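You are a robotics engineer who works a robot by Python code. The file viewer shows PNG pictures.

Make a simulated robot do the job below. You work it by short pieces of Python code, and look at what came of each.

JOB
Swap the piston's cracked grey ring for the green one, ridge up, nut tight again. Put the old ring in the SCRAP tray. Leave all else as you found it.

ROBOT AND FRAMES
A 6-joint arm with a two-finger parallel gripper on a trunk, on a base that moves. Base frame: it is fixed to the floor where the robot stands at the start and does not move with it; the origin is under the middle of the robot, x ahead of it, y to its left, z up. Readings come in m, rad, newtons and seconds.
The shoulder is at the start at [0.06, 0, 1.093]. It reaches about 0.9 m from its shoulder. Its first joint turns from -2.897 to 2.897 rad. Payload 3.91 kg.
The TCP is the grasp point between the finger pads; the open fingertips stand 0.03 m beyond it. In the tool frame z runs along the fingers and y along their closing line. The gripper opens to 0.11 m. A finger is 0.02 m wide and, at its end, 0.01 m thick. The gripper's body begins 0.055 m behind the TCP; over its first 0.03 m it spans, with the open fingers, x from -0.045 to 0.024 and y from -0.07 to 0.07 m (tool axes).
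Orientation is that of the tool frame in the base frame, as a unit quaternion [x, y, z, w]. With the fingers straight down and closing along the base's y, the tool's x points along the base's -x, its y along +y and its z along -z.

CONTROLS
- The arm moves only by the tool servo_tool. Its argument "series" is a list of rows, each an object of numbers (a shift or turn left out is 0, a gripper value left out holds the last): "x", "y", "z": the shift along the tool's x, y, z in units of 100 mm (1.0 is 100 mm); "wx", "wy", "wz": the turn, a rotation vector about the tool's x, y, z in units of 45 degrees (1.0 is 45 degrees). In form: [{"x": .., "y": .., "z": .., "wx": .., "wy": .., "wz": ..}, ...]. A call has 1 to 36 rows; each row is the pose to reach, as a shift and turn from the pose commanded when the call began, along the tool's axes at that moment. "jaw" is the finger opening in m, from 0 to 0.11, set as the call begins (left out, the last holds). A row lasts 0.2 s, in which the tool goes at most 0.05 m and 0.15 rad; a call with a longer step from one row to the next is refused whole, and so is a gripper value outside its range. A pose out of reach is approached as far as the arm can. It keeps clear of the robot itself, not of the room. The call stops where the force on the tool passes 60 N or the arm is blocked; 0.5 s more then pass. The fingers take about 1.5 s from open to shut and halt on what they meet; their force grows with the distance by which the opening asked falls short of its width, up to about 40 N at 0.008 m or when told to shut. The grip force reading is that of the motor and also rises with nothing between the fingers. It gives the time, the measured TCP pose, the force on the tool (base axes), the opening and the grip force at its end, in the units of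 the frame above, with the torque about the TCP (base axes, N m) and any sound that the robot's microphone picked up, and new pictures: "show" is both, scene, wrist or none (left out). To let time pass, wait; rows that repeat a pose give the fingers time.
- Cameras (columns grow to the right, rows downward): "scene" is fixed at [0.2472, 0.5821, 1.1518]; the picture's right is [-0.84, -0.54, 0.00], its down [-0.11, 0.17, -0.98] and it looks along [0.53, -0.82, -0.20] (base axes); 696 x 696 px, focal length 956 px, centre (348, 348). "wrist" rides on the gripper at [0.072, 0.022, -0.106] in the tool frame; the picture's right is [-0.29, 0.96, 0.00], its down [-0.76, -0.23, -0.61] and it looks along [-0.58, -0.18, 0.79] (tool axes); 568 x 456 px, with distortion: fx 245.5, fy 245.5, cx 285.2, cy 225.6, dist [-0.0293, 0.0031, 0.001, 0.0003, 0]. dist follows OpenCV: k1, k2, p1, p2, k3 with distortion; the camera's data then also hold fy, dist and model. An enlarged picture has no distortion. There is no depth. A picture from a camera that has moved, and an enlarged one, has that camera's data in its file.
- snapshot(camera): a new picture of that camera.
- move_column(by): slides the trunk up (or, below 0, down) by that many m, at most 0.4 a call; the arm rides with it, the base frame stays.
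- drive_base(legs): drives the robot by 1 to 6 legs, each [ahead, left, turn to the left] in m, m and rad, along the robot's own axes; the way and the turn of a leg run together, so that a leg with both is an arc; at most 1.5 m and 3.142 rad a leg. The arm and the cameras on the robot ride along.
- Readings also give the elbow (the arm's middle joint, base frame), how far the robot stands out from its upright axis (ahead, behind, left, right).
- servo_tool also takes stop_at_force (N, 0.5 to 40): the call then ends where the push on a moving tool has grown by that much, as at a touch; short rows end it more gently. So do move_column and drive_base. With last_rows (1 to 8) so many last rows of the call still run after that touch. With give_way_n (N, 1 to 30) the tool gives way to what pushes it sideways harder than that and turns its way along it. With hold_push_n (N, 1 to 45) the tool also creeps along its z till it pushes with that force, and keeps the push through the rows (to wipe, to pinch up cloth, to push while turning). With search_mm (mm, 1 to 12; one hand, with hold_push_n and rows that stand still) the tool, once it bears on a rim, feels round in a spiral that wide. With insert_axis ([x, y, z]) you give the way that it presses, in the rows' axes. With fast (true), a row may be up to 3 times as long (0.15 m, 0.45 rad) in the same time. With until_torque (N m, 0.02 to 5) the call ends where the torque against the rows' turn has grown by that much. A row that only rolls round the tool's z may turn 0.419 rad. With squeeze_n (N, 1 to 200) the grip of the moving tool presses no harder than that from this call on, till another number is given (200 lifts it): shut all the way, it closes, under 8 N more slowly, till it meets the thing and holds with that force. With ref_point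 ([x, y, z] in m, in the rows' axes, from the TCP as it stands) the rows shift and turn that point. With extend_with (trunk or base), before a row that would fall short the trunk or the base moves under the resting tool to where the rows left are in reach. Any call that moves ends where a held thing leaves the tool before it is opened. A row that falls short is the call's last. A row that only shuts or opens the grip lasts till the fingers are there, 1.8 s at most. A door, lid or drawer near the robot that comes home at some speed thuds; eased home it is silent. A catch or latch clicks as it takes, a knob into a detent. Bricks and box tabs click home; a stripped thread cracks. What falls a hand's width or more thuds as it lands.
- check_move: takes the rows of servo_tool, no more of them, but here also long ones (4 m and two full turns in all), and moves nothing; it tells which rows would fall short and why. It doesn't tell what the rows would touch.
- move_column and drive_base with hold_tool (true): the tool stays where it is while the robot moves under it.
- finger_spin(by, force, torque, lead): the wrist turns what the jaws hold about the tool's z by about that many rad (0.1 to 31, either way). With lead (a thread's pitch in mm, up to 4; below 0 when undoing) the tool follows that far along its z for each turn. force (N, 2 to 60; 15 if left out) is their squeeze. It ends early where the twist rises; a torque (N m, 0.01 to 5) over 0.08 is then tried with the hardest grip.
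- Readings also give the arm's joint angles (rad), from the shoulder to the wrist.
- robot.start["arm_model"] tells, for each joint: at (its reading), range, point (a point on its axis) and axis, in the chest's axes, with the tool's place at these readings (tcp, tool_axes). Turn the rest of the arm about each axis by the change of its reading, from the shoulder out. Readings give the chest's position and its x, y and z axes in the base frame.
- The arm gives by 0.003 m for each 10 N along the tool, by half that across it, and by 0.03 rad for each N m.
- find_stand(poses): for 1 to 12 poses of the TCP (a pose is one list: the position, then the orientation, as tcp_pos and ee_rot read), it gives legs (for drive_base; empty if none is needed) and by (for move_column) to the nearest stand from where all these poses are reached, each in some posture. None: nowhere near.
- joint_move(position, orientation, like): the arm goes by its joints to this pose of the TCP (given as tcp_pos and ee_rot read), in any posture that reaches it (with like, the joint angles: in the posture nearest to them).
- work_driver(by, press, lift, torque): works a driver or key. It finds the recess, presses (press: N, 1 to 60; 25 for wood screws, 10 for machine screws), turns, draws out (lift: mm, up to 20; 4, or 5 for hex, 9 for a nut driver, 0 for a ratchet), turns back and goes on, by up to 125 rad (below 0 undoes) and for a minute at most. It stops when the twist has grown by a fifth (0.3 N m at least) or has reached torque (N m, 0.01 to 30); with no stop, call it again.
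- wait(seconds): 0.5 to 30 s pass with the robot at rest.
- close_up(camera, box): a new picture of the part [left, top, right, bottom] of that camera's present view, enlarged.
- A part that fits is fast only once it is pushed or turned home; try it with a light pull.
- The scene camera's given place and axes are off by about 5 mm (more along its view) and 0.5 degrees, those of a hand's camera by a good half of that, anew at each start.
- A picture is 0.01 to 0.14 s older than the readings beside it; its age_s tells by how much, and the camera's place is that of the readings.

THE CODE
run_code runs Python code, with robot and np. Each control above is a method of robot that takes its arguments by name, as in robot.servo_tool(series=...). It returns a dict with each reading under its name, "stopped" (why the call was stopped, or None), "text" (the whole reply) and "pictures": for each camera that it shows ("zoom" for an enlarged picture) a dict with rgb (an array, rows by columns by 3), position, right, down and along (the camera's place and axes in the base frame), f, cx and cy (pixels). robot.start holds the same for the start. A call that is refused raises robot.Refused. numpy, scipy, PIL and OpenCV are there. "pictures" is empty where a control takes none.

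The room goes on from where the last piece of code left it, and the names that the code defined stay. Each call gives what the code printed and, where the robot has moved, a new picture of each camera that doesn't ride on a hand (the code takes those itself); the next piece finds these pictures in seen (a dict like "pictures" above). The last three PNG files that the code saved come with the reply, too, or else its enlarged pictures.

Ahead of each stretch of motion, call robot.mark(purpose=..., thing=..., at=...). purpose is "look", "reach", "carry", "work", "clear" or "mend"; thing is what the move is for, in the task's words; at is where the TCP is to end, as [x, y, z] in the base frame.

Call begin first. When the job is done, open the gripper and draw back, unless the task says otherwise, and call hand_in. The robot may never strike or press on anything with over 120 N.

Request:
begin()

```text
The code runs in /workdir/runs/start0.
clock: 0.0
tcp_pos: [0.3944, -0.3227, 1.0961]
ee_rot: [0.0, 1.0, 0.001, 0.0]
wrist_force: [0.2, 0.0, 0.0]
torque: [-0.01, 0.02, 0.0]
finger_gap: 0.1098
grip_force: 0.1
joint angles: [0.768, 0.51, 0.0, 1.353, 0.0, 1.281, -0.768]
elbow: [0.1689, -0.1024, 1.4256]
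trunk travel left (down, up): [-0.533, 0.057]
robot x, y, heading: [-0.0048, -0.0015, 0.003]
stands out: [0.449, 0.296, 0.296, 0.393]
chest position: [0.0005, -0.0002, 1.0922]
chest axes: [[1.0, 0.0, -0.0005], [0.0, 1.0, 0.0003], [0.0005, -0.0003, 1.0]]
at 0 s; pictures: scene
```

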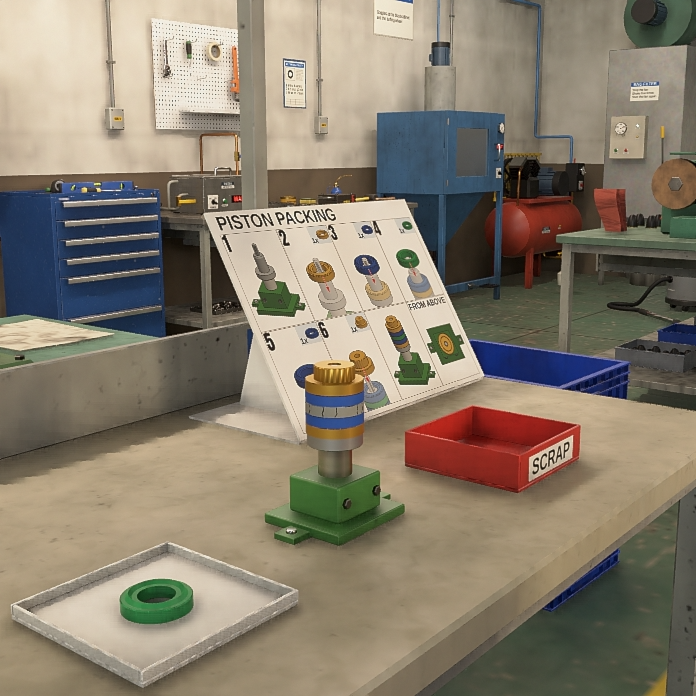

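```python
from PIL import Image
import json
print({k:(v if k not in('pictures','text') else '') for k,v in robot.start.items()})
def sv(p,name): Image.fromarray(np.asarray(p['rgb']).astype('uint8')).save(name)
Z={}
for n,b in [('card',[200,180,490,470]),('piston',[250,345,420,555]),('ring',[100,545,215,660])]:
    r=robot.close_up(camera='scene',box=b)
    p=r['pictures']['zoom'];Z[n]=p
    sv(p,n+'.png'); print({k:v for k,v in p.items() if k!='rgb'},p['rgb'].shape)
```

```text
{'stopped': None, 'text': '', 'clock': 0.0, 'tcp_pos': [0.3944, -0.3227, 1.0961], 'ee_rot': [0.0, 1.0, 0.001, 0.0], 'wrist_force': [0.2, 0.0, 0.0], 'torque': [-0.01, 0.02, 0.0], 'finger_gap': 0.1098, 'grip_force': 0.1, 'joint angles': [0.768, 0.51, 0.0, 1.353, 0.0, 1.281, -0.768], 'elbow': [0.1689, -0.1024, 1.4256], 'trunk travel left (down, up)': [-0.533, 0.057], 'robot x, y, heading': [-0.0048, -0.0015, 0.003], 'stands out': [0.449, 0.296, 0.296, 0.393], 'chest position': [0.0005, -0.0002, 1.0922], 'chest axes': [[1.0, 0.0, -0.0005], [0.0, 1.0, 0.0003], [0.0005, -0.0003, 1.0]], 'pictures': '', 'arm_model': {'at': [0.76812, 0.50894, 0.0, 1.35228, -0.00017, 1.28037, -0.76812], 'range': [[-2.86234, 2.86234], [-1.46608, 2.05949], [0.0, 0.0], [0.03491, 2.6529], [-2.86234, 2.86234], [-2.00713, 2.00713], [-3.00197, 3.00197]], 'point': [[0.0596, 0.0003, -0.1654], [0.0595, 0.0003, 0.0002], [0.0977, -0.0366, 0.0956], [0.1681, -0.1046, 0.3328], [0.236, -0.1702, 0.2733], [0.3935, -0.3223, 0.208], [0.3935, -0.3224, 0.138]], 'axis': [[0.0005, -0.0003, -1.0], [0.6947, 0.7193, 0.0001], [0.0, 0.0, 0.0], [0.6947, 0.7193, 0.0001], [0.6893, -0.6657, -0.2858], [0.6947, 0.7193, 0.0], [0.0004, -0.0004, -1.0]], 'slides': [False, False, False, False, False, False, False], 'tcp': [0.3936, -0.3224, 0.003], 'tool_axes': [[-1.0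, -0.0001, -0.0004], [-0.0001, 1.0, -0.0004], [0.0004, -0.0004, -1.0]]}}
{'position': array([0.2472, 0.5821, 1.1518]), 'right': array([-0.8406, -0.5416,  0.    ]), 'down': array([-0.108 ,  0.1676, -0.9799]), 'along': array([ 0.5308, -0.8237, -0.1994]), 'f': 2294.7, 'cx': 355.2, 'cy': 403.2, 'age_s': 0.025} (696, 696, 3)
{'position': array([0.2472, 0.5821, 1.1518]), 'right': array([-0.8406, -0.5416,  0.    ]), 'down': array([-0.108 ,  0.1676, -0.9799]), 'along': array([ 0.5308, -0.8237, -0.1994]), 'f': 3168.9, 'cx': 391.1, 'cy': 9.9, 'age_s': 0.025} (696, 696, 3)
{'position': array([0.2472, 0.5821, 1.1518]), 'right': array([-0.8406, -0.5416,  0.    ]), 'down': array([-0.108 ,  0.1676, -0.9799]), 'along': array([ 0.5308, -0.8237, -0.1994]), 'f': 5786.6, 'cx': 1500.9, 'cy': -1192.3, 'age_s': 0.025} (696, 696, 3)
at 0 s; pictures: card.png, piston.png, ring.png
```

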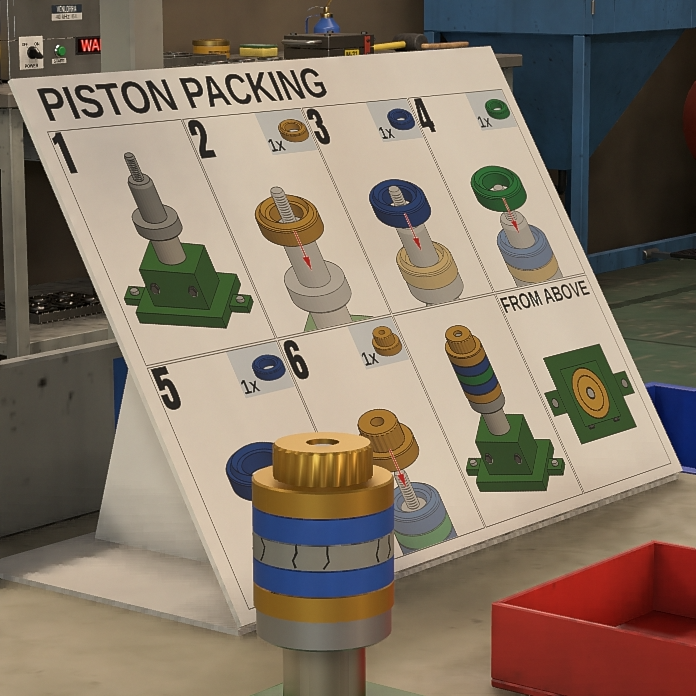

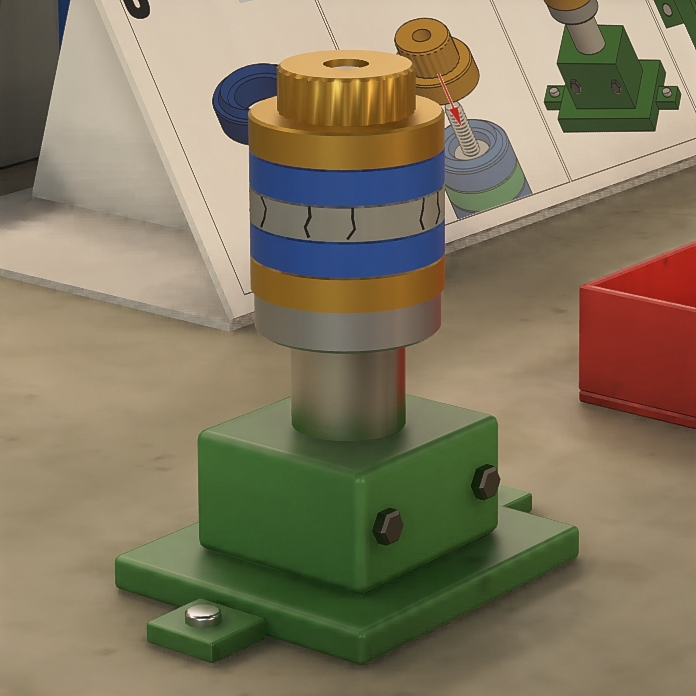

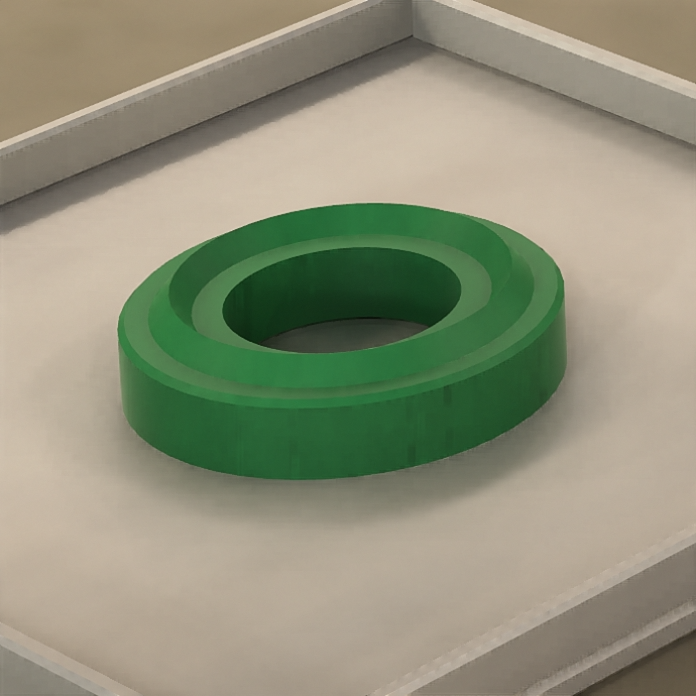

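```python
r=robot.snapshot(camera='wrist'); W0=r['pictures']['wrist']; sv(W0,'w0.png'); print({k:v for k,v in W0.items() if k!='rgb'})
for n,b in [('card1',[290,215,430,335]),('piston2',[277,350,393,466])]:
    r=robot.close_up(camera='scene',box=b)
    p=r['pictures']['zoom'];Z[n]=p
    sv(p,n+'.png'); print({k:v for k,v in p.items() if k!='rgb'},p['rgb'].shape)
S0=robot.start['pictures']['scene']; print({k:v for k,v in S0.items() if k!='rgb'})
```

```text
{'position': array([ 0.3229, -0.3009,  1.2021]), 'right': array([ 2.891e-01,  9.573e-01, -2.000e-04]), 'down': array([ 0.7602, -0.2294,  0.6079]), 'along': array([ 0.5819, -0.1759, -0.794 ]), 'f': 245.5, 'cx': 285.2, 'cy': 225.6, 'fy': 245.5, 'dist': array([-0.0293,  0.0031,  0.001 ,  0.0003,  0.    ]), 'model': 'radial', 'age_s': 0.021}
{'position': array([0.2472, 0.5821, 1.1518]), 'right': array([-0.8406, -0.5416,  0.    ]), 'down': array([-0.108 ,  0.1676, -0.9799]), 'along': array([ 0.5308, -0.8237, -0.1994]), 'f': 4753.3, 'cx': 288.3, 'cy': 710.9, 'age_s': 0.025} (696, 696, 3)
{'position': array([0.2472, 0.5821, 1.1518]), 'right': array([-0.8406, -0.5416,  0.    ]), 'down': array([-0.108 ,  0.1676, -0.9799]), 'along': array([ 0.5308, -0.8237, -0.1994]), 'f': 5736.7, 'cx': 426.0, 'cy': -12.0, 'age_s': 0.025} (696, 696, 3)
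{'position': array([0.2472, 0.5821, 1.1518]), 'right': array([-0.8406, -0.5416,  0.    ]), 'down': array([-0.108 ,  0.1676, -0.9799]), 'along': array([ 0.5308, -0.8237, -0.1994]), 'f': 956.1, 'cx': 348.0, 'cy': 348.0, 'age_s': 0.025}
at 0 s; pictures: w0.png, card1.png, piston2.png
```

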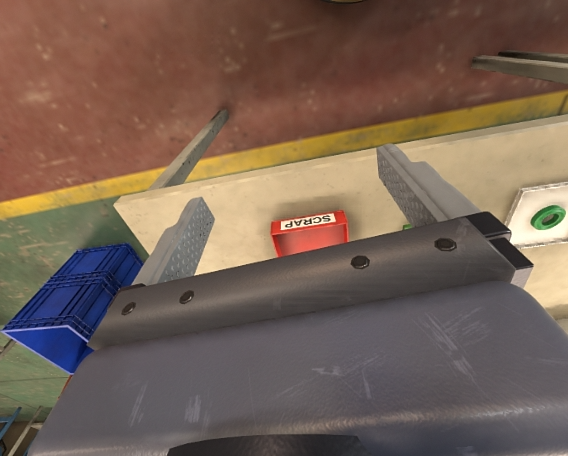

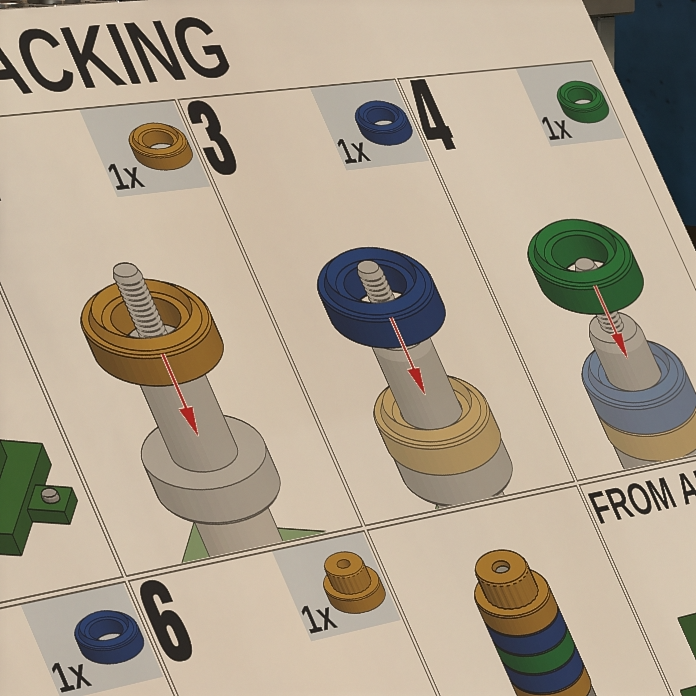

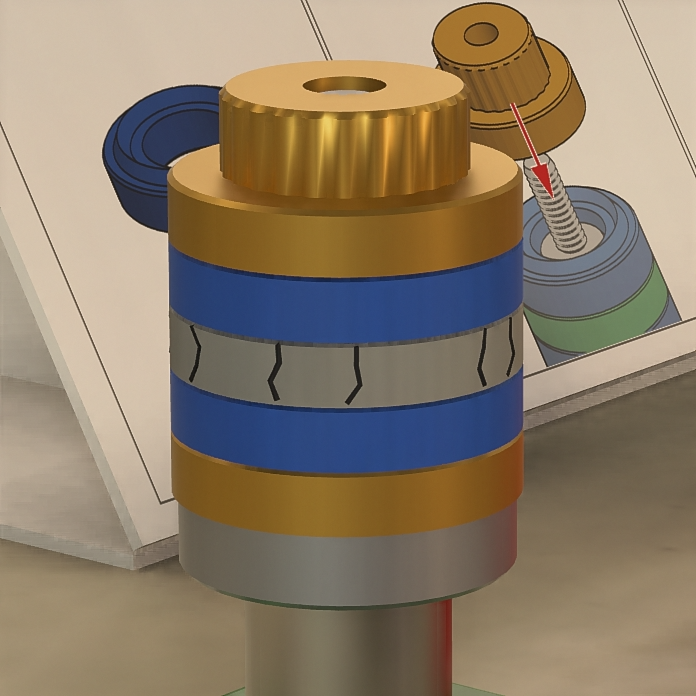

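```python
for n,c,b in [('wscrap','wrist',[260,185,360,265]),('wring','wrist',[468,175,568,255]),('scrap','scene',[395,370,595,530])]:
    r=robot.close_up(camera=c,box=b)
    p=r['pictures']['zoom'];Z[n]=p
    sv(p,n+'.png'); print({k:v for k,v in p.items() if k!='rgb'},p['rgb'].shape)
```

```text
{'position': array([ 0.3229, -0.3009,  1.2021]), 'right': array([ 2.891e-01,  9.573e-01, -2.000e-04]), 'down': array([ 0.7602, -0.2294,  0.6079]), 'along': array([ 0.5819, -0.1759, -0.794 ]), 'f': 1386.0, 'cx': 143.4, 'cy': 230.1, 'age_s': 0.021} (453, 568, 3)
{'position': array([ 0.3229, -0.3009,  1.2021]), 'right': array([ 2.891e-01,  9.573e-01, -2.000e-04]), 'down': array([ 0.7602, -0.2294,  0.6079]), 'along': array([ 0.5819, -0.1759, -0.794 ]), 'f': 1295.1, 'cx': -979.3, 'cy': 286.5, 'age_s': 0.021} (453, 568, 3)
{'position': array([0.2472, 0.5821, 1.1518]), 'right': array([-0.8406, -0.5416,  0.    ]), 'down': array([-0.108 ,  0.1676, -0.9799]), 'along': array([ 0.5308, -0.8237, -0.1994]), 'f': 3327.3, 'cx': -163.6, 'cy': -7.0, 'age_s': 0.025} (696, 696, 3)
at 0 s; pictures: wscrap.png, wring.png, scrap.png
```

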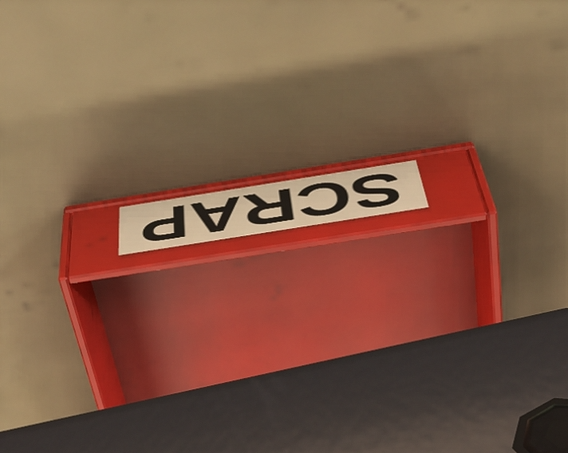

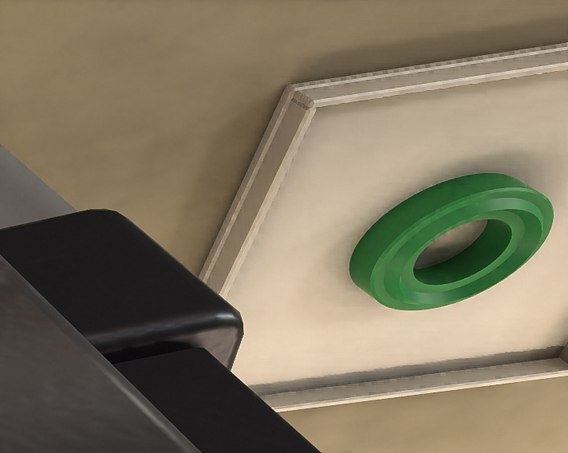

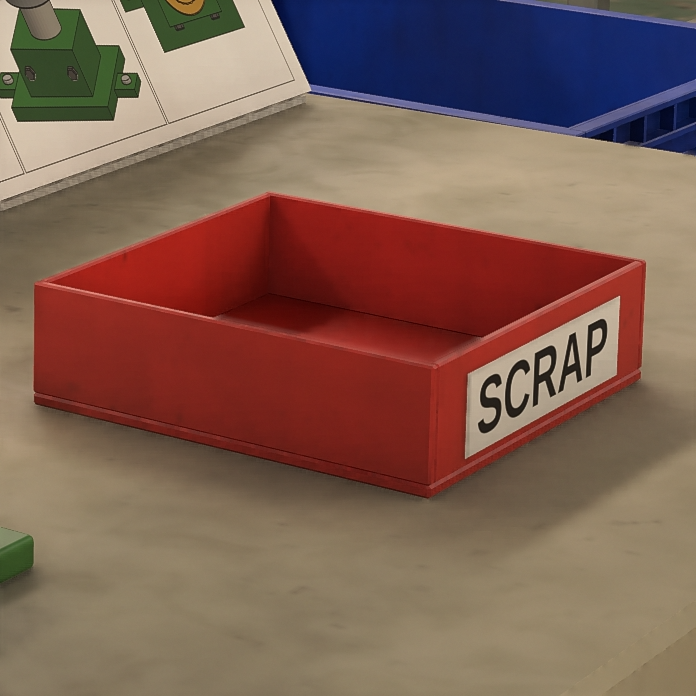

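```python
import cv2
def ray(p,u,v):
    if p.get('dist') is not None:
        K=np.array([[p['f'],0,p['cx']],[0,p.get('fy',p['f']),p['cy']],[0,0,1.]])
        x,y=cv2.undistortPoints(np.array([[[u,v]]],float),K,np.array(p['dist']))[0,0]
    else: x,y=(u-p['cx'])/p['f'],(v-p['cy'])/p['f']
    d=np.array(p['along'])+x*np.array(p['right'])+y*np.array(p['down'])
    return np.array(p['position'],float),d/np.linalg.norm(d)
def tri(*rs):
    A=np.zeros((3,3));b=np.zeros(3)
    for o,d in rs:
        M=np.eye(3)-np.outer(d,d);A+=M;b+=M@o
    x=np.linalg.solve(A,b)
    return x.round(4),[round(float(np.linalg.norm(np.cross(x-o,d))),4) for o,d in rs]
def onz(p,u,v,z):
    o,d=ray(p,u,v);return (o+d*(z-o[2])/d[2]).round(4)
def proj(p,X):
    X=np.atleast_2d(X)-np.array(p['position'])
    z=X@p['along'];x=X@p['right']/z;y=X@p['down']/z
    if p.get('dist') is not None:
        k1,k2,p1,p2,k3=p['dist'];r2=x*x+y*y;s=1+k1*r2+k2*r2**2+k3*r2**3
        x,y=x*s+2*p1*x*y+p2*(r2+2*x*x),y*s+p1*(r2+2*y*y)+2*p2*x*y
    return np.c_[p['cx']+p['f']*x,p['cy']+p.get('fy',p['f'])*y]
print('scrap top near +y',tri(ray(Z['scrap'],434,367),ray(Z['wscrap'],495,213)))
print('scrap top near -y',tri(ray(Z['scrap'],645,261),ray(Z['wscrap'],60,278)))
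print('scrap bot near +y',tri(ray(Z['scrap'],430,498),ray(Z['wscrap'],473,143)))
print('scrap bot near -y',tri(ray(Z['scrap'],640,380),ray(Z['wscrap'],65,207)))
print('label',tri(ray(Z['scrap'],468,374),ray(Z['wscrap'],428,207)),tri(ray(Z['scrap'],620,296),ray(Z['wscrap'],119,255)))
print('label',tri(ray(Z['scrap'],465,459),ray(Z['wscrap'],416,160)),tri(ray(Z['scrap'],616,376),ray(Z['wscrap'],119.5,207)))
print('ring hole',tri(ray(Z['ring'],342,300),ray(Z['wring'],462,253)))
print('white tray corner',tri(ray(S0,298,591),ray(Z['wring'],292,91)))
```

```text
scrap top near +y (array([ 0.5964, -0.2714,  0.86  ]), [0.0017, 0.0017])
scrap top near -y (array([ 0.5824, -0.4076,  0.8601]), [0.0015, 0.0015])
scrap bot near +y (array([ 0.5963, -0.2709,  0.8211]), [0.0021, 0.0021])
scrap bot near -y (array([ 0.5827, -0.408 ,  0.8209]), [0.0019, 0.0019])
label (array([ 0.5937, -0.2905,  0.8531]), [0.0016, 0.0016]) (array([ 0.5836, -0.3885,  0.8535]), [0.0017, 0.0017])
label (array([ 0.5935, -0.2902,  0.8274]), [0.0017, 0.0017]) (array([ 0.5838, -0.3887,  0.8273]), [0.0018, 0.0018])
ring hole (array([0.7238, 0.1061, 0.8326]), [0.0015, 0.0015])
white tray corner (array([0.6421, 0.0379, 0.827 ]), [0.001, 0.001])
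at 0 s; pictures: none, as the robot has not moved
```

```python
zt=0.819
P=Z['piston']
c=[onz(P,116,588,zt),onz(P,361,664,zt),onz(P,578,556,zt)]
print(c,(c[0]+c[2])/2)
cen=(c[0]+c[2])/2
def onaxis(p,u,v,xy):
    o,d=ray(p,u,v); t=((np.array(xy[:2])-o[:2])@d[:2])/(d[:2]@d[:2]); return (o+t*d).round(4), t
P2=Z['piston2']
x,t=onaxis(P2,345,85,cen);print('nut top',x,t)
print('nut knurl d',(470-220)*t/P2['f'],'ring d',(524-169)*t/P2['f'],'hole',(387-303)*t/P2['f'])
o=np.array(P2['position']);dirn=(x-o)[:2];dirn/=np.linalg.norm(dirn)
fr=x[:2]-dirn*0.026
for v in [208,216,277,343,407,474,537,606]: print(v,onaxis(P2,346,v,fr)[0])
for n,uv in dict(cardL=(300,445),cardR=(484,378),cardback=(188,417),trayA=(143,688),trayB=(298,604),trayC=(12,618),tableedge=(400,662),tableedge2=(696,448)).items(): print(n,onz(S0,*uv,zt))
print('scrap',[onz(Z['scrap'],u,v,0.86) for u,v in [(35,284),(269,193),(645,261),(434,367)]])
xr,t=onaxis(Z['ring'],342,300,[0.7238,0.1061]);print(xr,t)
print(onaxis(S0,204,213,onz(S0,215,422,zt)))
```

```text
[array([ 0.7612, -0.0745,  0.819 ]), array([ 0.6751, -0.0675,  0.819 ]), array([ 0.6653, -0.165 ,  0.819 ])] [ 0.71325 -0.11975  0.819  ]
nut top [ 0.7138 -0.1194  0.9655] 0.8628468172287238
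nut knurl d 0.037602054196172185 ring d 0.0533949169585645 hole 0.012634290209913851
208 [ 0.6993 -0.0978  0.9528]
216 [ 0.6993 -0.0978  0.9516]
277 [ 0.6993 -0.0978  0.9424]
343 [ 0.6993 -0.0978  0.9324]
407 [ 0.6994 -0.0978  0.9226]
474 [ 0.6994 -0.0978  0.9124]
537 [ 0.6994 -0.0978  0.9027]
606 [ 0.6994 -0.0977  0.892 ]
cardL [ 0.8732 -0.2861  0.819 ]
cardR [ 0.837  -0.7128  0.819 ]
cardback [ 1.0649 -0.3062  0.819 ]
trayA [0.6558 0.1885 0.819 ]
trayB [0.6406 0.0412 0.819 ]
trayC [0.8034 0.1725 0.819 ]
tableedge [0.5343 0.0725 0.819 ]
tableedge2 [ 0.4826 -0.5239  0.819 ]
scrap [array([ 0.7295, -0.279 ,  0.86  ]), array([ 0.716 , -0.4166,  0.86  ]), array([ 0.5804, -0.4053,  0.86  ]), array([ 0.5938, -0.2683,  0.86  ])]
[0.7232 0.1055 0.8312] 0.745997668710837
(array([ 1.0248, -0.3032,  1.0812]), np.float64(1.180382782628786))
at 0 s; pictures: none, as the robot has not moved
```

```python
from scipy.spatial.transform import Rotation as Rot, Slerp
last=dict(robot.start)
def Rdown(yaw=0.): return Rot.from_euler('z',yaw)*Rot.from_quat([0,1,0,0])
def cur(): return np.array(last['tcp_pos'],float),Rot.from_quat(last['ee_rot'])
def mkrow(p0,R0,p,R):
    d=R0.inv().apply(np.array(p)-p0)*10; w=(R0.inv()*R).as_rotvec()/(np.pi/4)
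    return dict(x=float(d[0]),y=float(d[1]),z=float(d[2]),wx=float(w[0]),wy=float(w[1]),wz=float(w[2]))
p0,R0=cur()
for tgt in [[0.713,-0.12,1.06],[0.713,-0.12,1.03],[0.713,-0.12,0.95],[0.723,0.106,0.853],[0.723,0.106,0.95],[0.65,-0.34,0.87],[0.59,-0.05,0.85]]:
    r=robot.check_move(series=[mkrow(p0,R0,tgt,Rdown())]); print(tgt,r['text'])
q=[0,1,0,0]
print(robot.find_stand(poses=[[0.713,-0.12,1.05]+q,[0.713,-0.12,0.95]+q,[0.723,0.106,0.853]+q,[0.65,-0.34,0.87]+q,[0.59,-0.05,0.85]+q])['text'])
```

```text
[0.713, -0.12, 1.06] every row is in reach
[0.713, -0.12, 1.03] every row is in reach
[0.713, -0.12, 0.95] every row is in reach
[0.723, 0.106, 0.853] every row is in reach
[0.723, 0.106, 0.95] every row is in reach
[0.65, -0.34, 0.87] every row is in reach
[0.59, -0.05, 0.85] every row is in reach
legs: [[0.15, 0.0, 0.0]]
by: 0.0
at 0 s; pictures: scene
```

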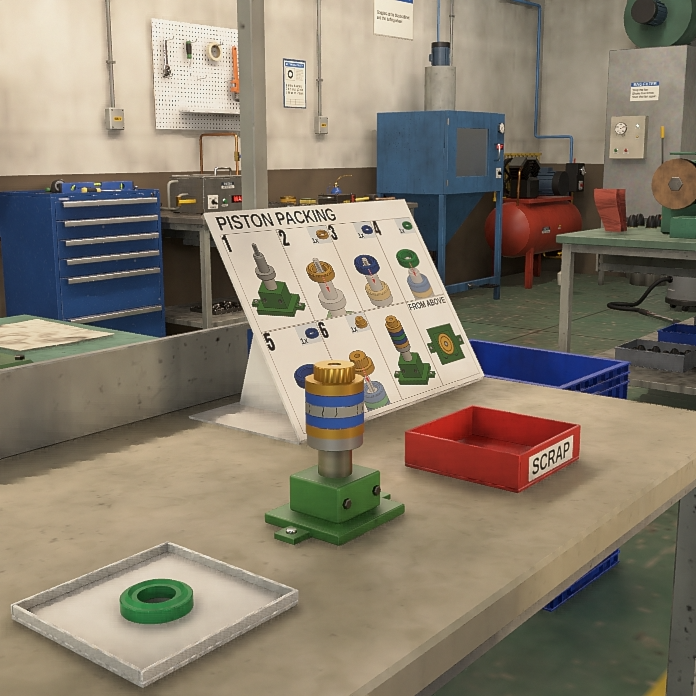

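```python
for tgt in [[0.723,-0.12,1.05],[0.733,-0.12,1.05],[0.743,-0.12,1.05],[0.753,-0.12,1.05],[0.743,-0.12,0.97],[0.733,0.106,0.853],[0.743,0.106,0.853],[0.753,0.106,0.853]]:
    r=robot.check_move(series=[mkrow(p0,R0,tgt,Rdown())]); print(tgt,r['text'])
```

```text
[0.723, -0.12, 1.05] every row is in reach
[0.733, -0.12, 1.05] would fall short: row 1 (row 1: joint 3 at its end (1 is at the shoulder); short by 0.004 m and 0.0 rad; the last pose is in reach with the trunk moved by 0.05 m; with extend_with the robot looks for a place from which the rows are in reach)
[0.743, -0.12, 1.05] would fall short: row 1 (row 1: joint 3 at its end (1 is at the shoulder); short by 0.018 m and 0.0 rad; no clear posture reaches the last pose from here; it does with the base 0.1 m ahead and 0.0 to the left; it does with the tool turned by [0.0, -0.524, 0.0] rad about the base axes; with extend_with the robot looks for a place from which the rows are in reach)
[0.753, -0.12, 1.05] would fall short: row 1 (row 1: joint 3 at its end (1 is at the shoulder); short by 0.032 m and 0.0 rad; no clear posture reaches the last pose from here; it does with the base 0.1 m ahead and 0.0 to the left; it does with the tool turned by [0.0, -0.524, 0.0] rad about the base axes; with extend_with the robot looks for a place from which the rows are in reach)
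[0.743, -0.12, 0.97] every row is in reach
[0.733, 0.106, 0.853] every row is in reach
[0.743, 0.106, 0.853] every row is in reach
[0.753, 0.106, 0.853] every row is in reach
at 0 s; pictures: scene
```

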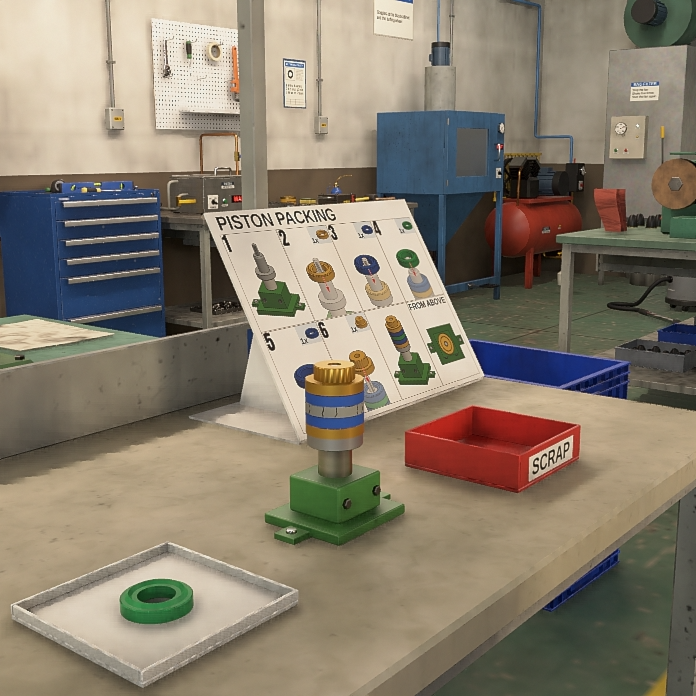

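```python
def show(r):
    global last
    last=r
    print({k:r.get(k) for k in ['stopped','clock','tcp_pos','ee_rot','wrist_force','torque','finger_gap','grip_force']})
robot.mark(purpose='reach',thing='nut',at=[0.514,-0.323,1.096])
r=robot.drive_base(legs=[[0.12,0,0]]); last=r; print(r['text'])
print({k:v for k,v in r['pictures']['scene'].items() if k!='rgb'})
W1=robot.snapshot(camera='wrist')['pictures']['wrist']; sv(W1,'w1.png')
```

```text
clock: 1.5
tcp_pos: [0.5134, -0.3257, 1.095]
ee_rot: [0.003, 1.0, 0.0, -0.001]
wrist_force: [0.1, -0.3, -0.1]
torque: [-0.01, 0.0, -0.01]
finger_gap: 0.1098
grip_force: 0.2
joint angles: [0.768, 0.508, 0.0, 1.353, 0.0, 1.281, -0.768]
elbow: [0.288, -0.107, 1.4269]
trunk travel left (down, up): [-0.533, 0.057]
robot x, y, heading: [0.1233, -0.0007, -0.003]
stands out: [0.45, 0.296, 0.296, 0.393]
chest position: [0.1206, 0.0007, 1.0931]
chest axes: [[1.0, -0.0052, -0.0006], [0.0052, 1.0, 0.0003], [0.0006, -0.0003, 1.0]]
{'position': array([0.2472, 0.5821, 1.1518]), 'right': array([-0.8406, -0.5416,  0.    ]), 'down': array([-0.108 ,  0.1676, -0.9799]), 'along': array([ 0.5308, -0.8237, -0.1994]), 'f': 956.1, 'cx': 348.0, 'cy': 348.0, 'age_s': 0.038}
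at 2 s; pictures: scene, w1.png
```

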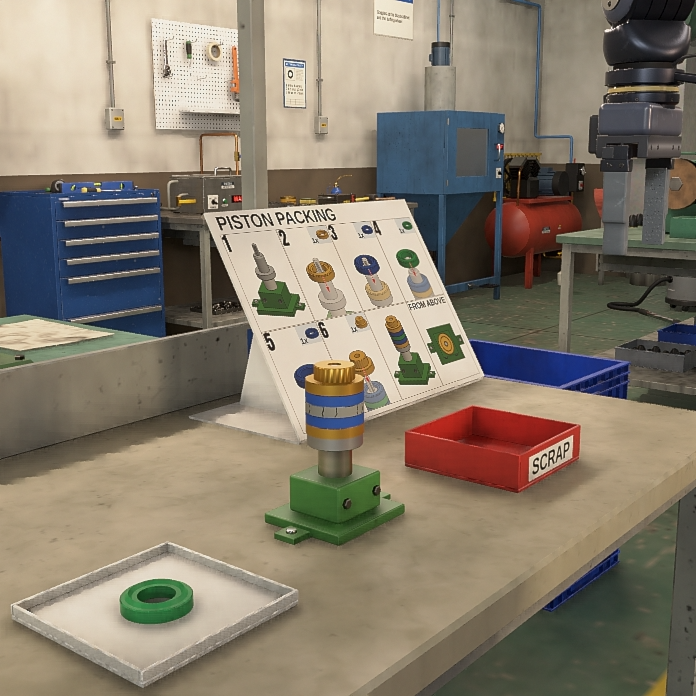

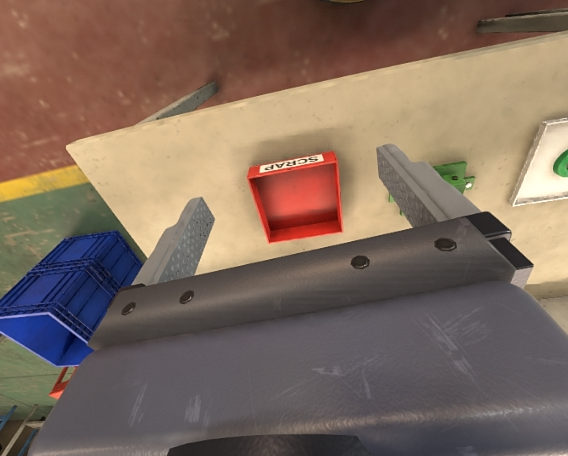

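```python
Z['g1']=robot.close_up(camera='scene',box=[580,150,696,266])['pictures']['zoom']; G1pose=cur()
cmd_p,cmd_R=cur()
def smooth_path(pts,rad=0.03):
    pts=[np.array(p,float) for p in pts]; out=[pts[0]]
    rads=rad if np.iterable(rad) else [rad]*len(pts)
    for i in range(1,len(pts)-1):
        a,b,c=pts[i-1:i+2]; la,lc=np.linalg.norm(a-b),np.linalg.norm(c-b)
        ra=min(rads[i-1],la*(0.95 if i==1 else 0.5)); rc=min(rads[i-1],lc*(0.95 if i==len(pts)-2 else 0.5))
        A=b+(a-b)/la*ra;C=b+(c-b)/lc*rc
        for t in np.linspace(0,1,15): out.append((1-t)**2*A+2*t*(1-t)*b+t*t*C)
    out.append(pts[-1]); return np.array(out)
def plan(pts,R=None,vmax=0.04,v0=0.008,v1=0.005,acc=0.008,rad=0.03):
    # speeds in m per row
    P=smooth_path([cmd_p]+list(pts),rad); s=np.r_[0,np.cumsum(np.linalg.norm(np.diff(P,axis=0),axis=1))]
    L=max(s[-1],1e-6); g=np.linspace(0,L,400)
    v=np.minimum(vmax,np.minimum(np.sqrt(v0**2+2*acc*g),np.sqrt(v1**2+2*acc*(L-g))))
    t=np.r_[0,np.cumsum(np.diff(g)/((v[1:]+v[:-1])/2))]
    R=cmd_R if R is None else R
    ang=(cmd_R.inv()*R).magnitude()
    n=max(1,int(np.ceil(t[-1])),int(np.ceil(ang*1.55/0.145)))
    sl=Slerp([0,1],Rot.concatenate([cmd_R,R])); rows=[]
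    for i in range(1,n+1):
        u=i/n; si=np.interp(u*t[-1],t,g)
        p=[np.interp(si,s,P[:,k]) for k in range(3)]
        rows.append(mkrow(cmd_p,cmd_R,p,sl(min(1,u*u*(3-2*u)))))
    return rows,R
LOG=[]
def go(pts,R=None,hold=0,vmax=0.04,v0=0.008,v1=0.005,acc=0.008,rad=0.03,**kw):
    global cmd_p,cmd_R
    rows,R=plan(pts,R,vmax,v0,v1,acc,rad); rows+= [rows[-1]]*hold
    r=robot.servo_tool(series=rows,**kw); show(r)
    if r['stopped']: cmd_p,cmd_R=cur(); print(r['text'])
    else: cmd_p,cmd_R=np.array(pts[-1],float),R
    LOG.append((cmd_p.copy(),cmd_R,cur()))
    print('rows',len(rows),'meas-cmd mm',((cur()[0]-cmd_p)*1000).round(1),'rot',(cur()[1]*cmd_R.inv()).as_rotvec().round(4))
    return r
def zoom(n,cam,box,save=True):
    p=robot.close_up(camera=cam,box=box)['pictures']['zoom'];Z[n]=p
    if save: sv(p,n+'.png')
    return p
def wsnap(n,save=True):
    p=robot.snapshot(camera='wrist')['pictures']['wrist'];Z[n]=p
    if save: sv(p,n+'.png')
    return p
robot.mark(purpose='reach',thing='nut',at=[0.713,-0.12,0.985])
r=go([[0.713,-0.12,1.06],[0.713,-0.12,1.015]],R=Rdown(),jaw=0.06,rad=0.06)
wsnap('w2'); zoom('s2','scene',[265,290,405,430]); zoom('wz2','wrist',[215,80,375,208]); pose2=cur()
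```

```text
{'stopped': None, 'clock': 4.9, 'tcp_pos': [0.7102, -0.1184, 1.0163], 'ee_rot': [-0.001, 1.0, 0.001, 0.001], 'wrist_force': [-0.8, 1.0, 0.1], 'torque': [0.0, 0.0, -0.01], 'finger_gap': 0.0603, 'grip_force': 0.2}
rows 12 meas-cmd mm [-2.8  1.6  1.3] rot [ 0.002 -0.002  0.002]
at 5 s; pictures: scene, w2.png, s2.png, wz2.png
```

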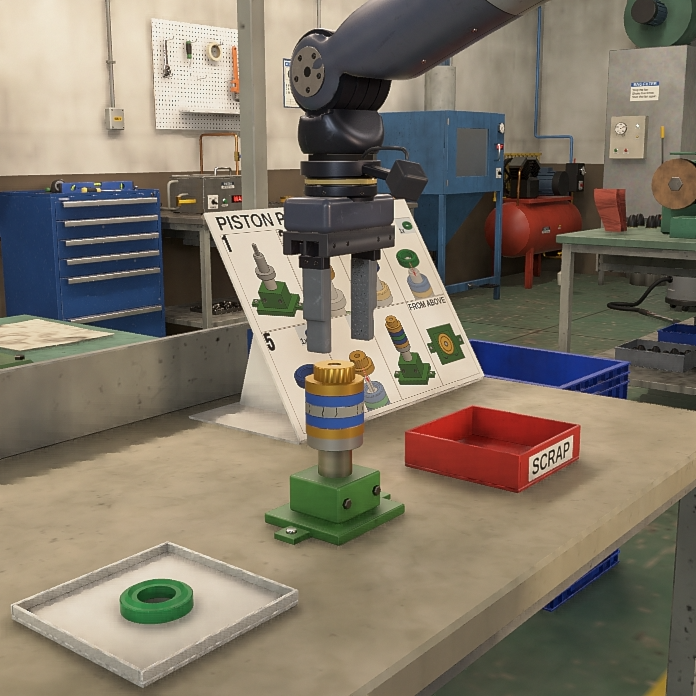

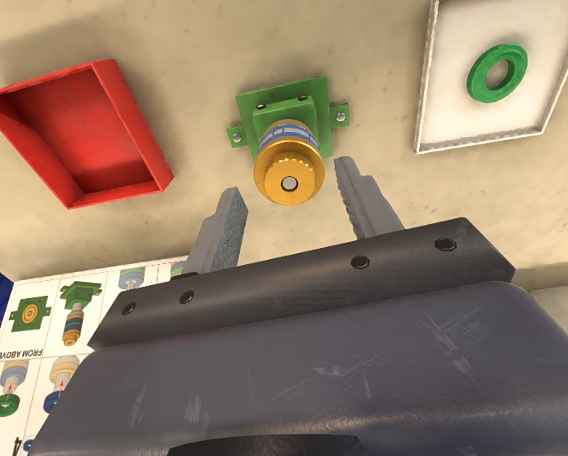

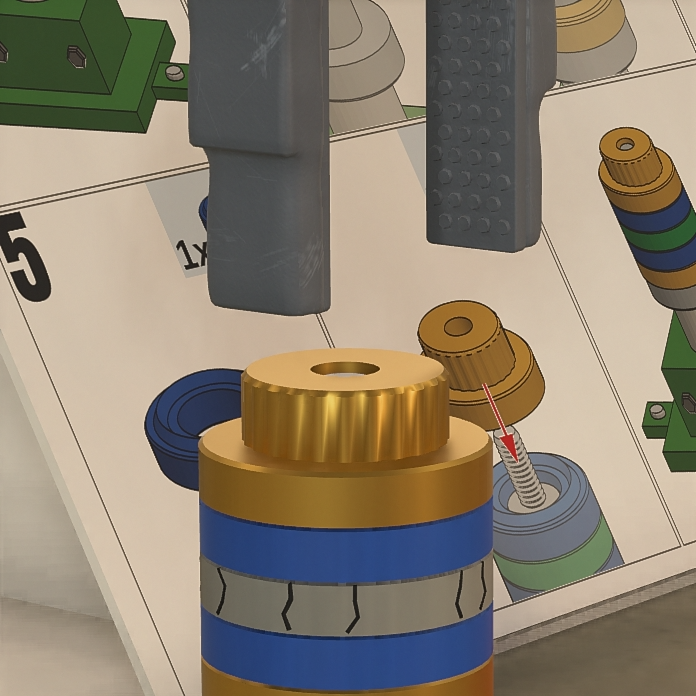

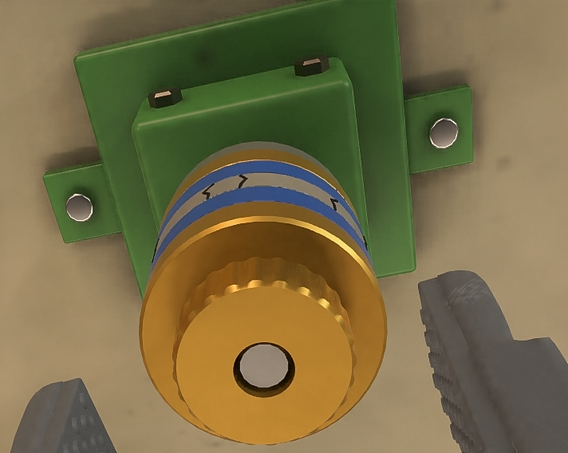

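```python
from PIL import ImageDraw
def overlay(p,pts,name,lines=None,scale=1,col=(255,0,0)):
    im=Image.fromarray(np.asarray(p['rgb']).astype('uint8'))
    if scale!=1: im=im.resize((im.width*scale,im.height*scale),Image.BICUBIC)
    d=ImageDraw.Draw(im)
    if pts is not None:
        for u,v in proj(p,pts)*scale: d.ellipse([u-2,v-2,u+2,v+2],fill=col)
    for L in (lines or []):
        d.line([tuple(x) for x in proj(p,L)*scale],fill=(0,255,255),width=1)
    im.save(name)
def fingerlines(pose,gap):
    p,R=pose;Ls=[]
    for s in(-1,1):
        a=s*gap/2;b=s*(gap/2+0.01)
        Ls.append(p+R.apply([[-.01,a,.03],[.01,a,.03],[.01,b,.03],[-.01,b,.03],[-.01,a,.03]]))
        Ls.append(p+R.apply([[-.01,a,.03],[-.01,a,0],[.01,a,0],[.01,a,.03]]))
    return Ls
zoom('wf2','wrist',[195,115,385,267],False)
overlay(Z['wf2'],None,'o1.png',fingerlines(pose2,0.0603),2)
overlay(Z['s2'],None,'o2.png',fingerlines(pose2,0.0603),1)
zoom('wring2','wrist',[450,35,545,111])
print(tri(ray(Z['s2'],345,368.5),ray(Z['wz2'],264,370)))
```

```text
(array([ 0.7171, -0.1189,  0.9664]), [0.0032, 0.0032])
at 5 s; pictures: o1.png, o2.png, wring2.png
```

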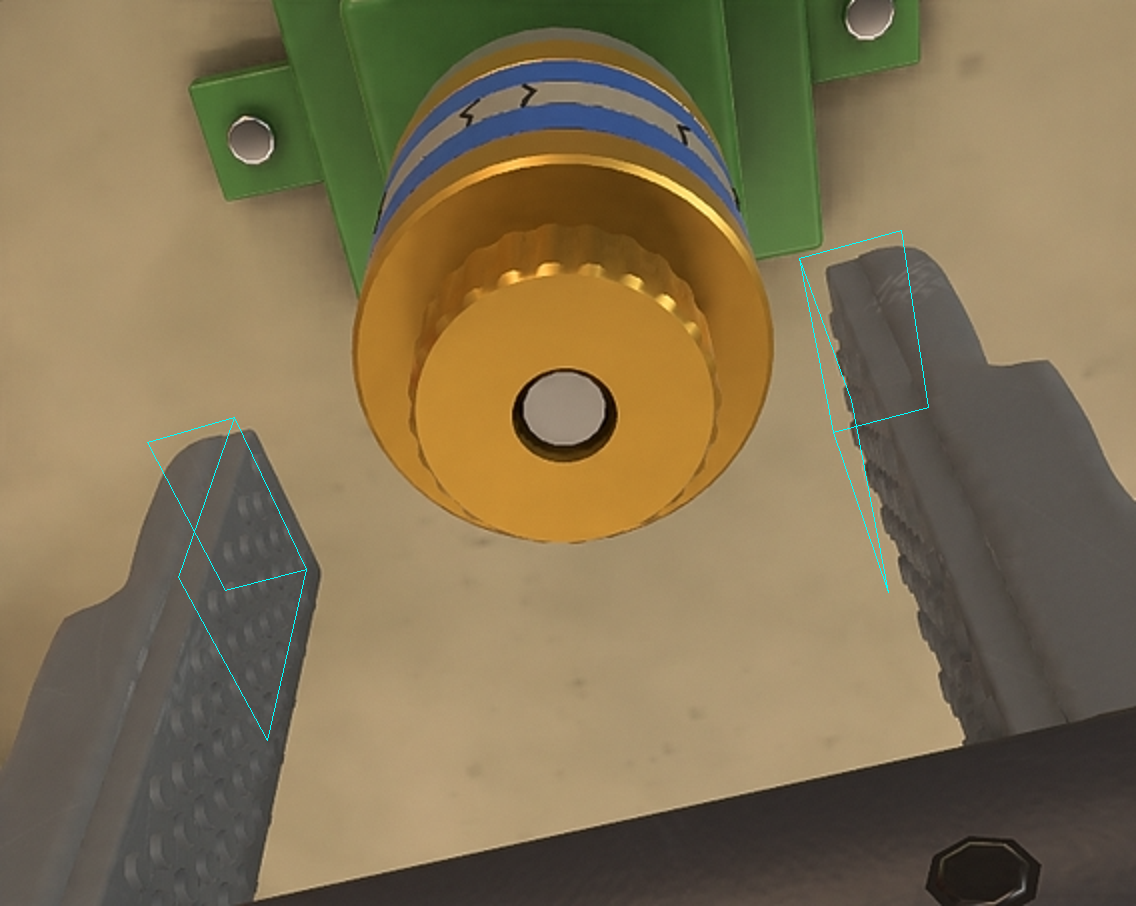

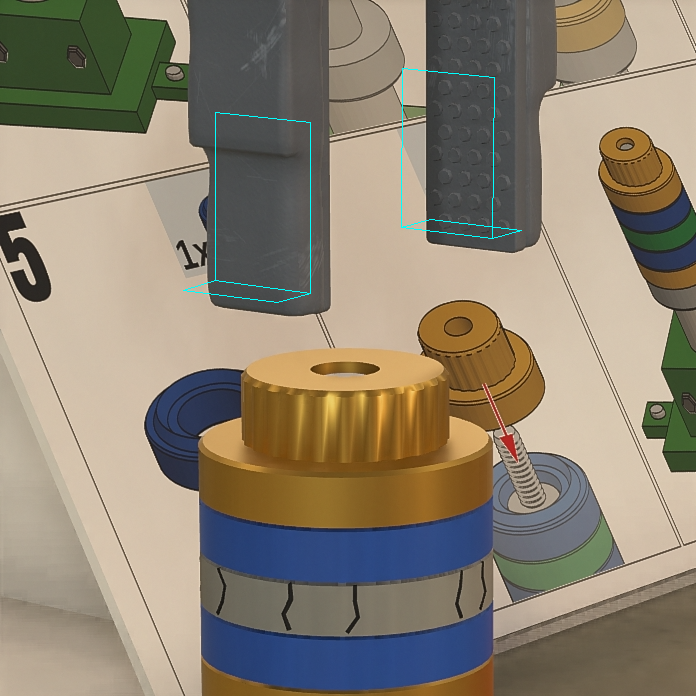

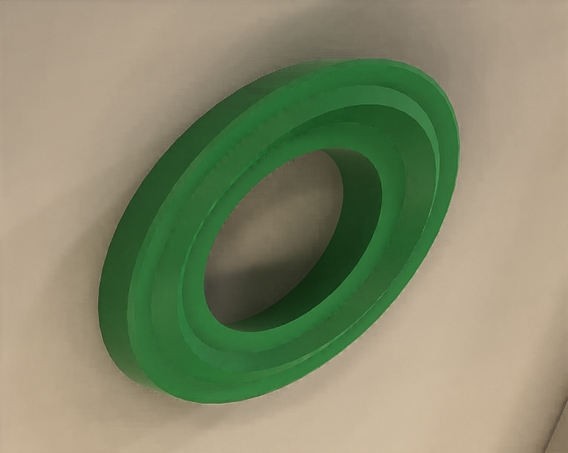

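```python
sv(Z['g1'],'g1.png')
zoom('wscrap2','wrist',[0,50,200,210]); zoom('wtray2','wrist',[388,20,568,164])
```

```text
at 5 s; pictures: g1.png, wscrap2.png, wtray2.png
```

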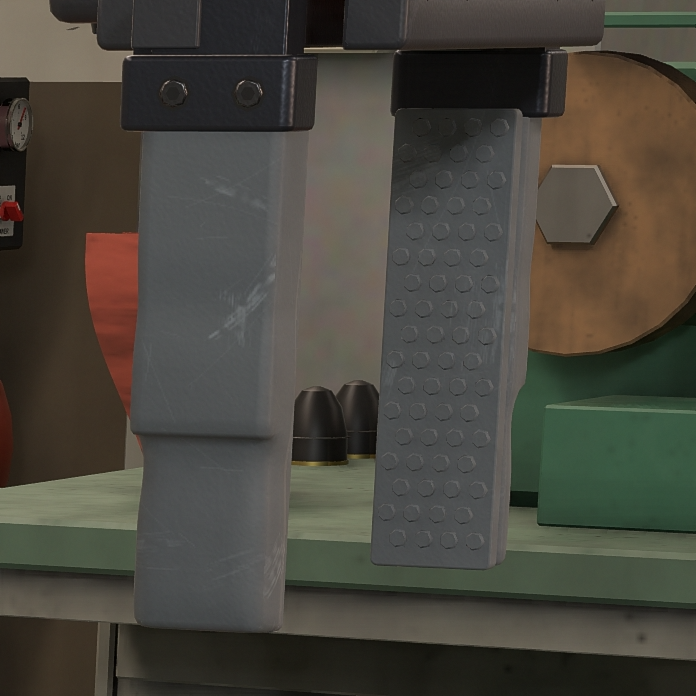

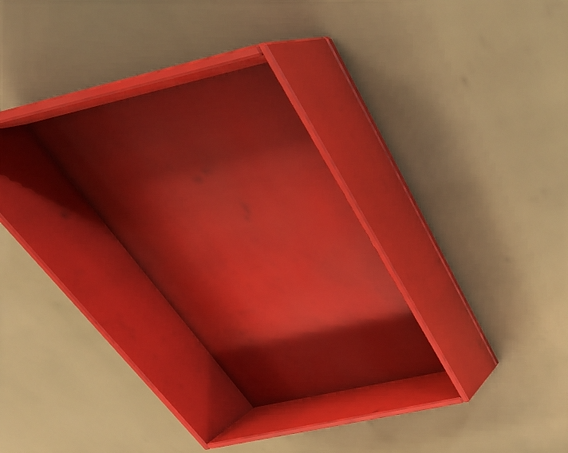

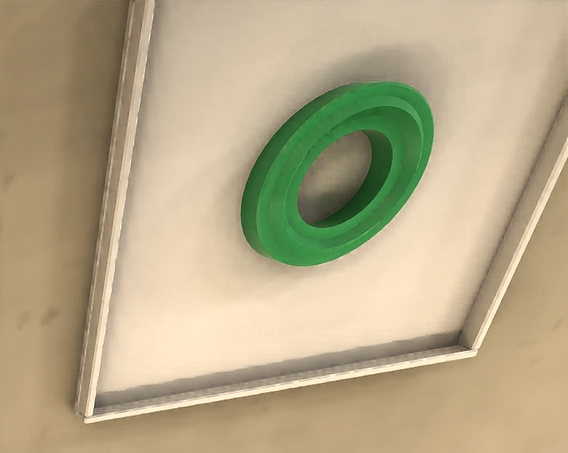

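```python
zoom('stray','scene',[0,386,310,696]); zoom('wbase2','wrist',[215,60,365,180]); overlay(Z['wbase2'],None,'wbase2.png',None,2)
```

```text
at 5 s; pictures: stray.png, wbase2.png
```

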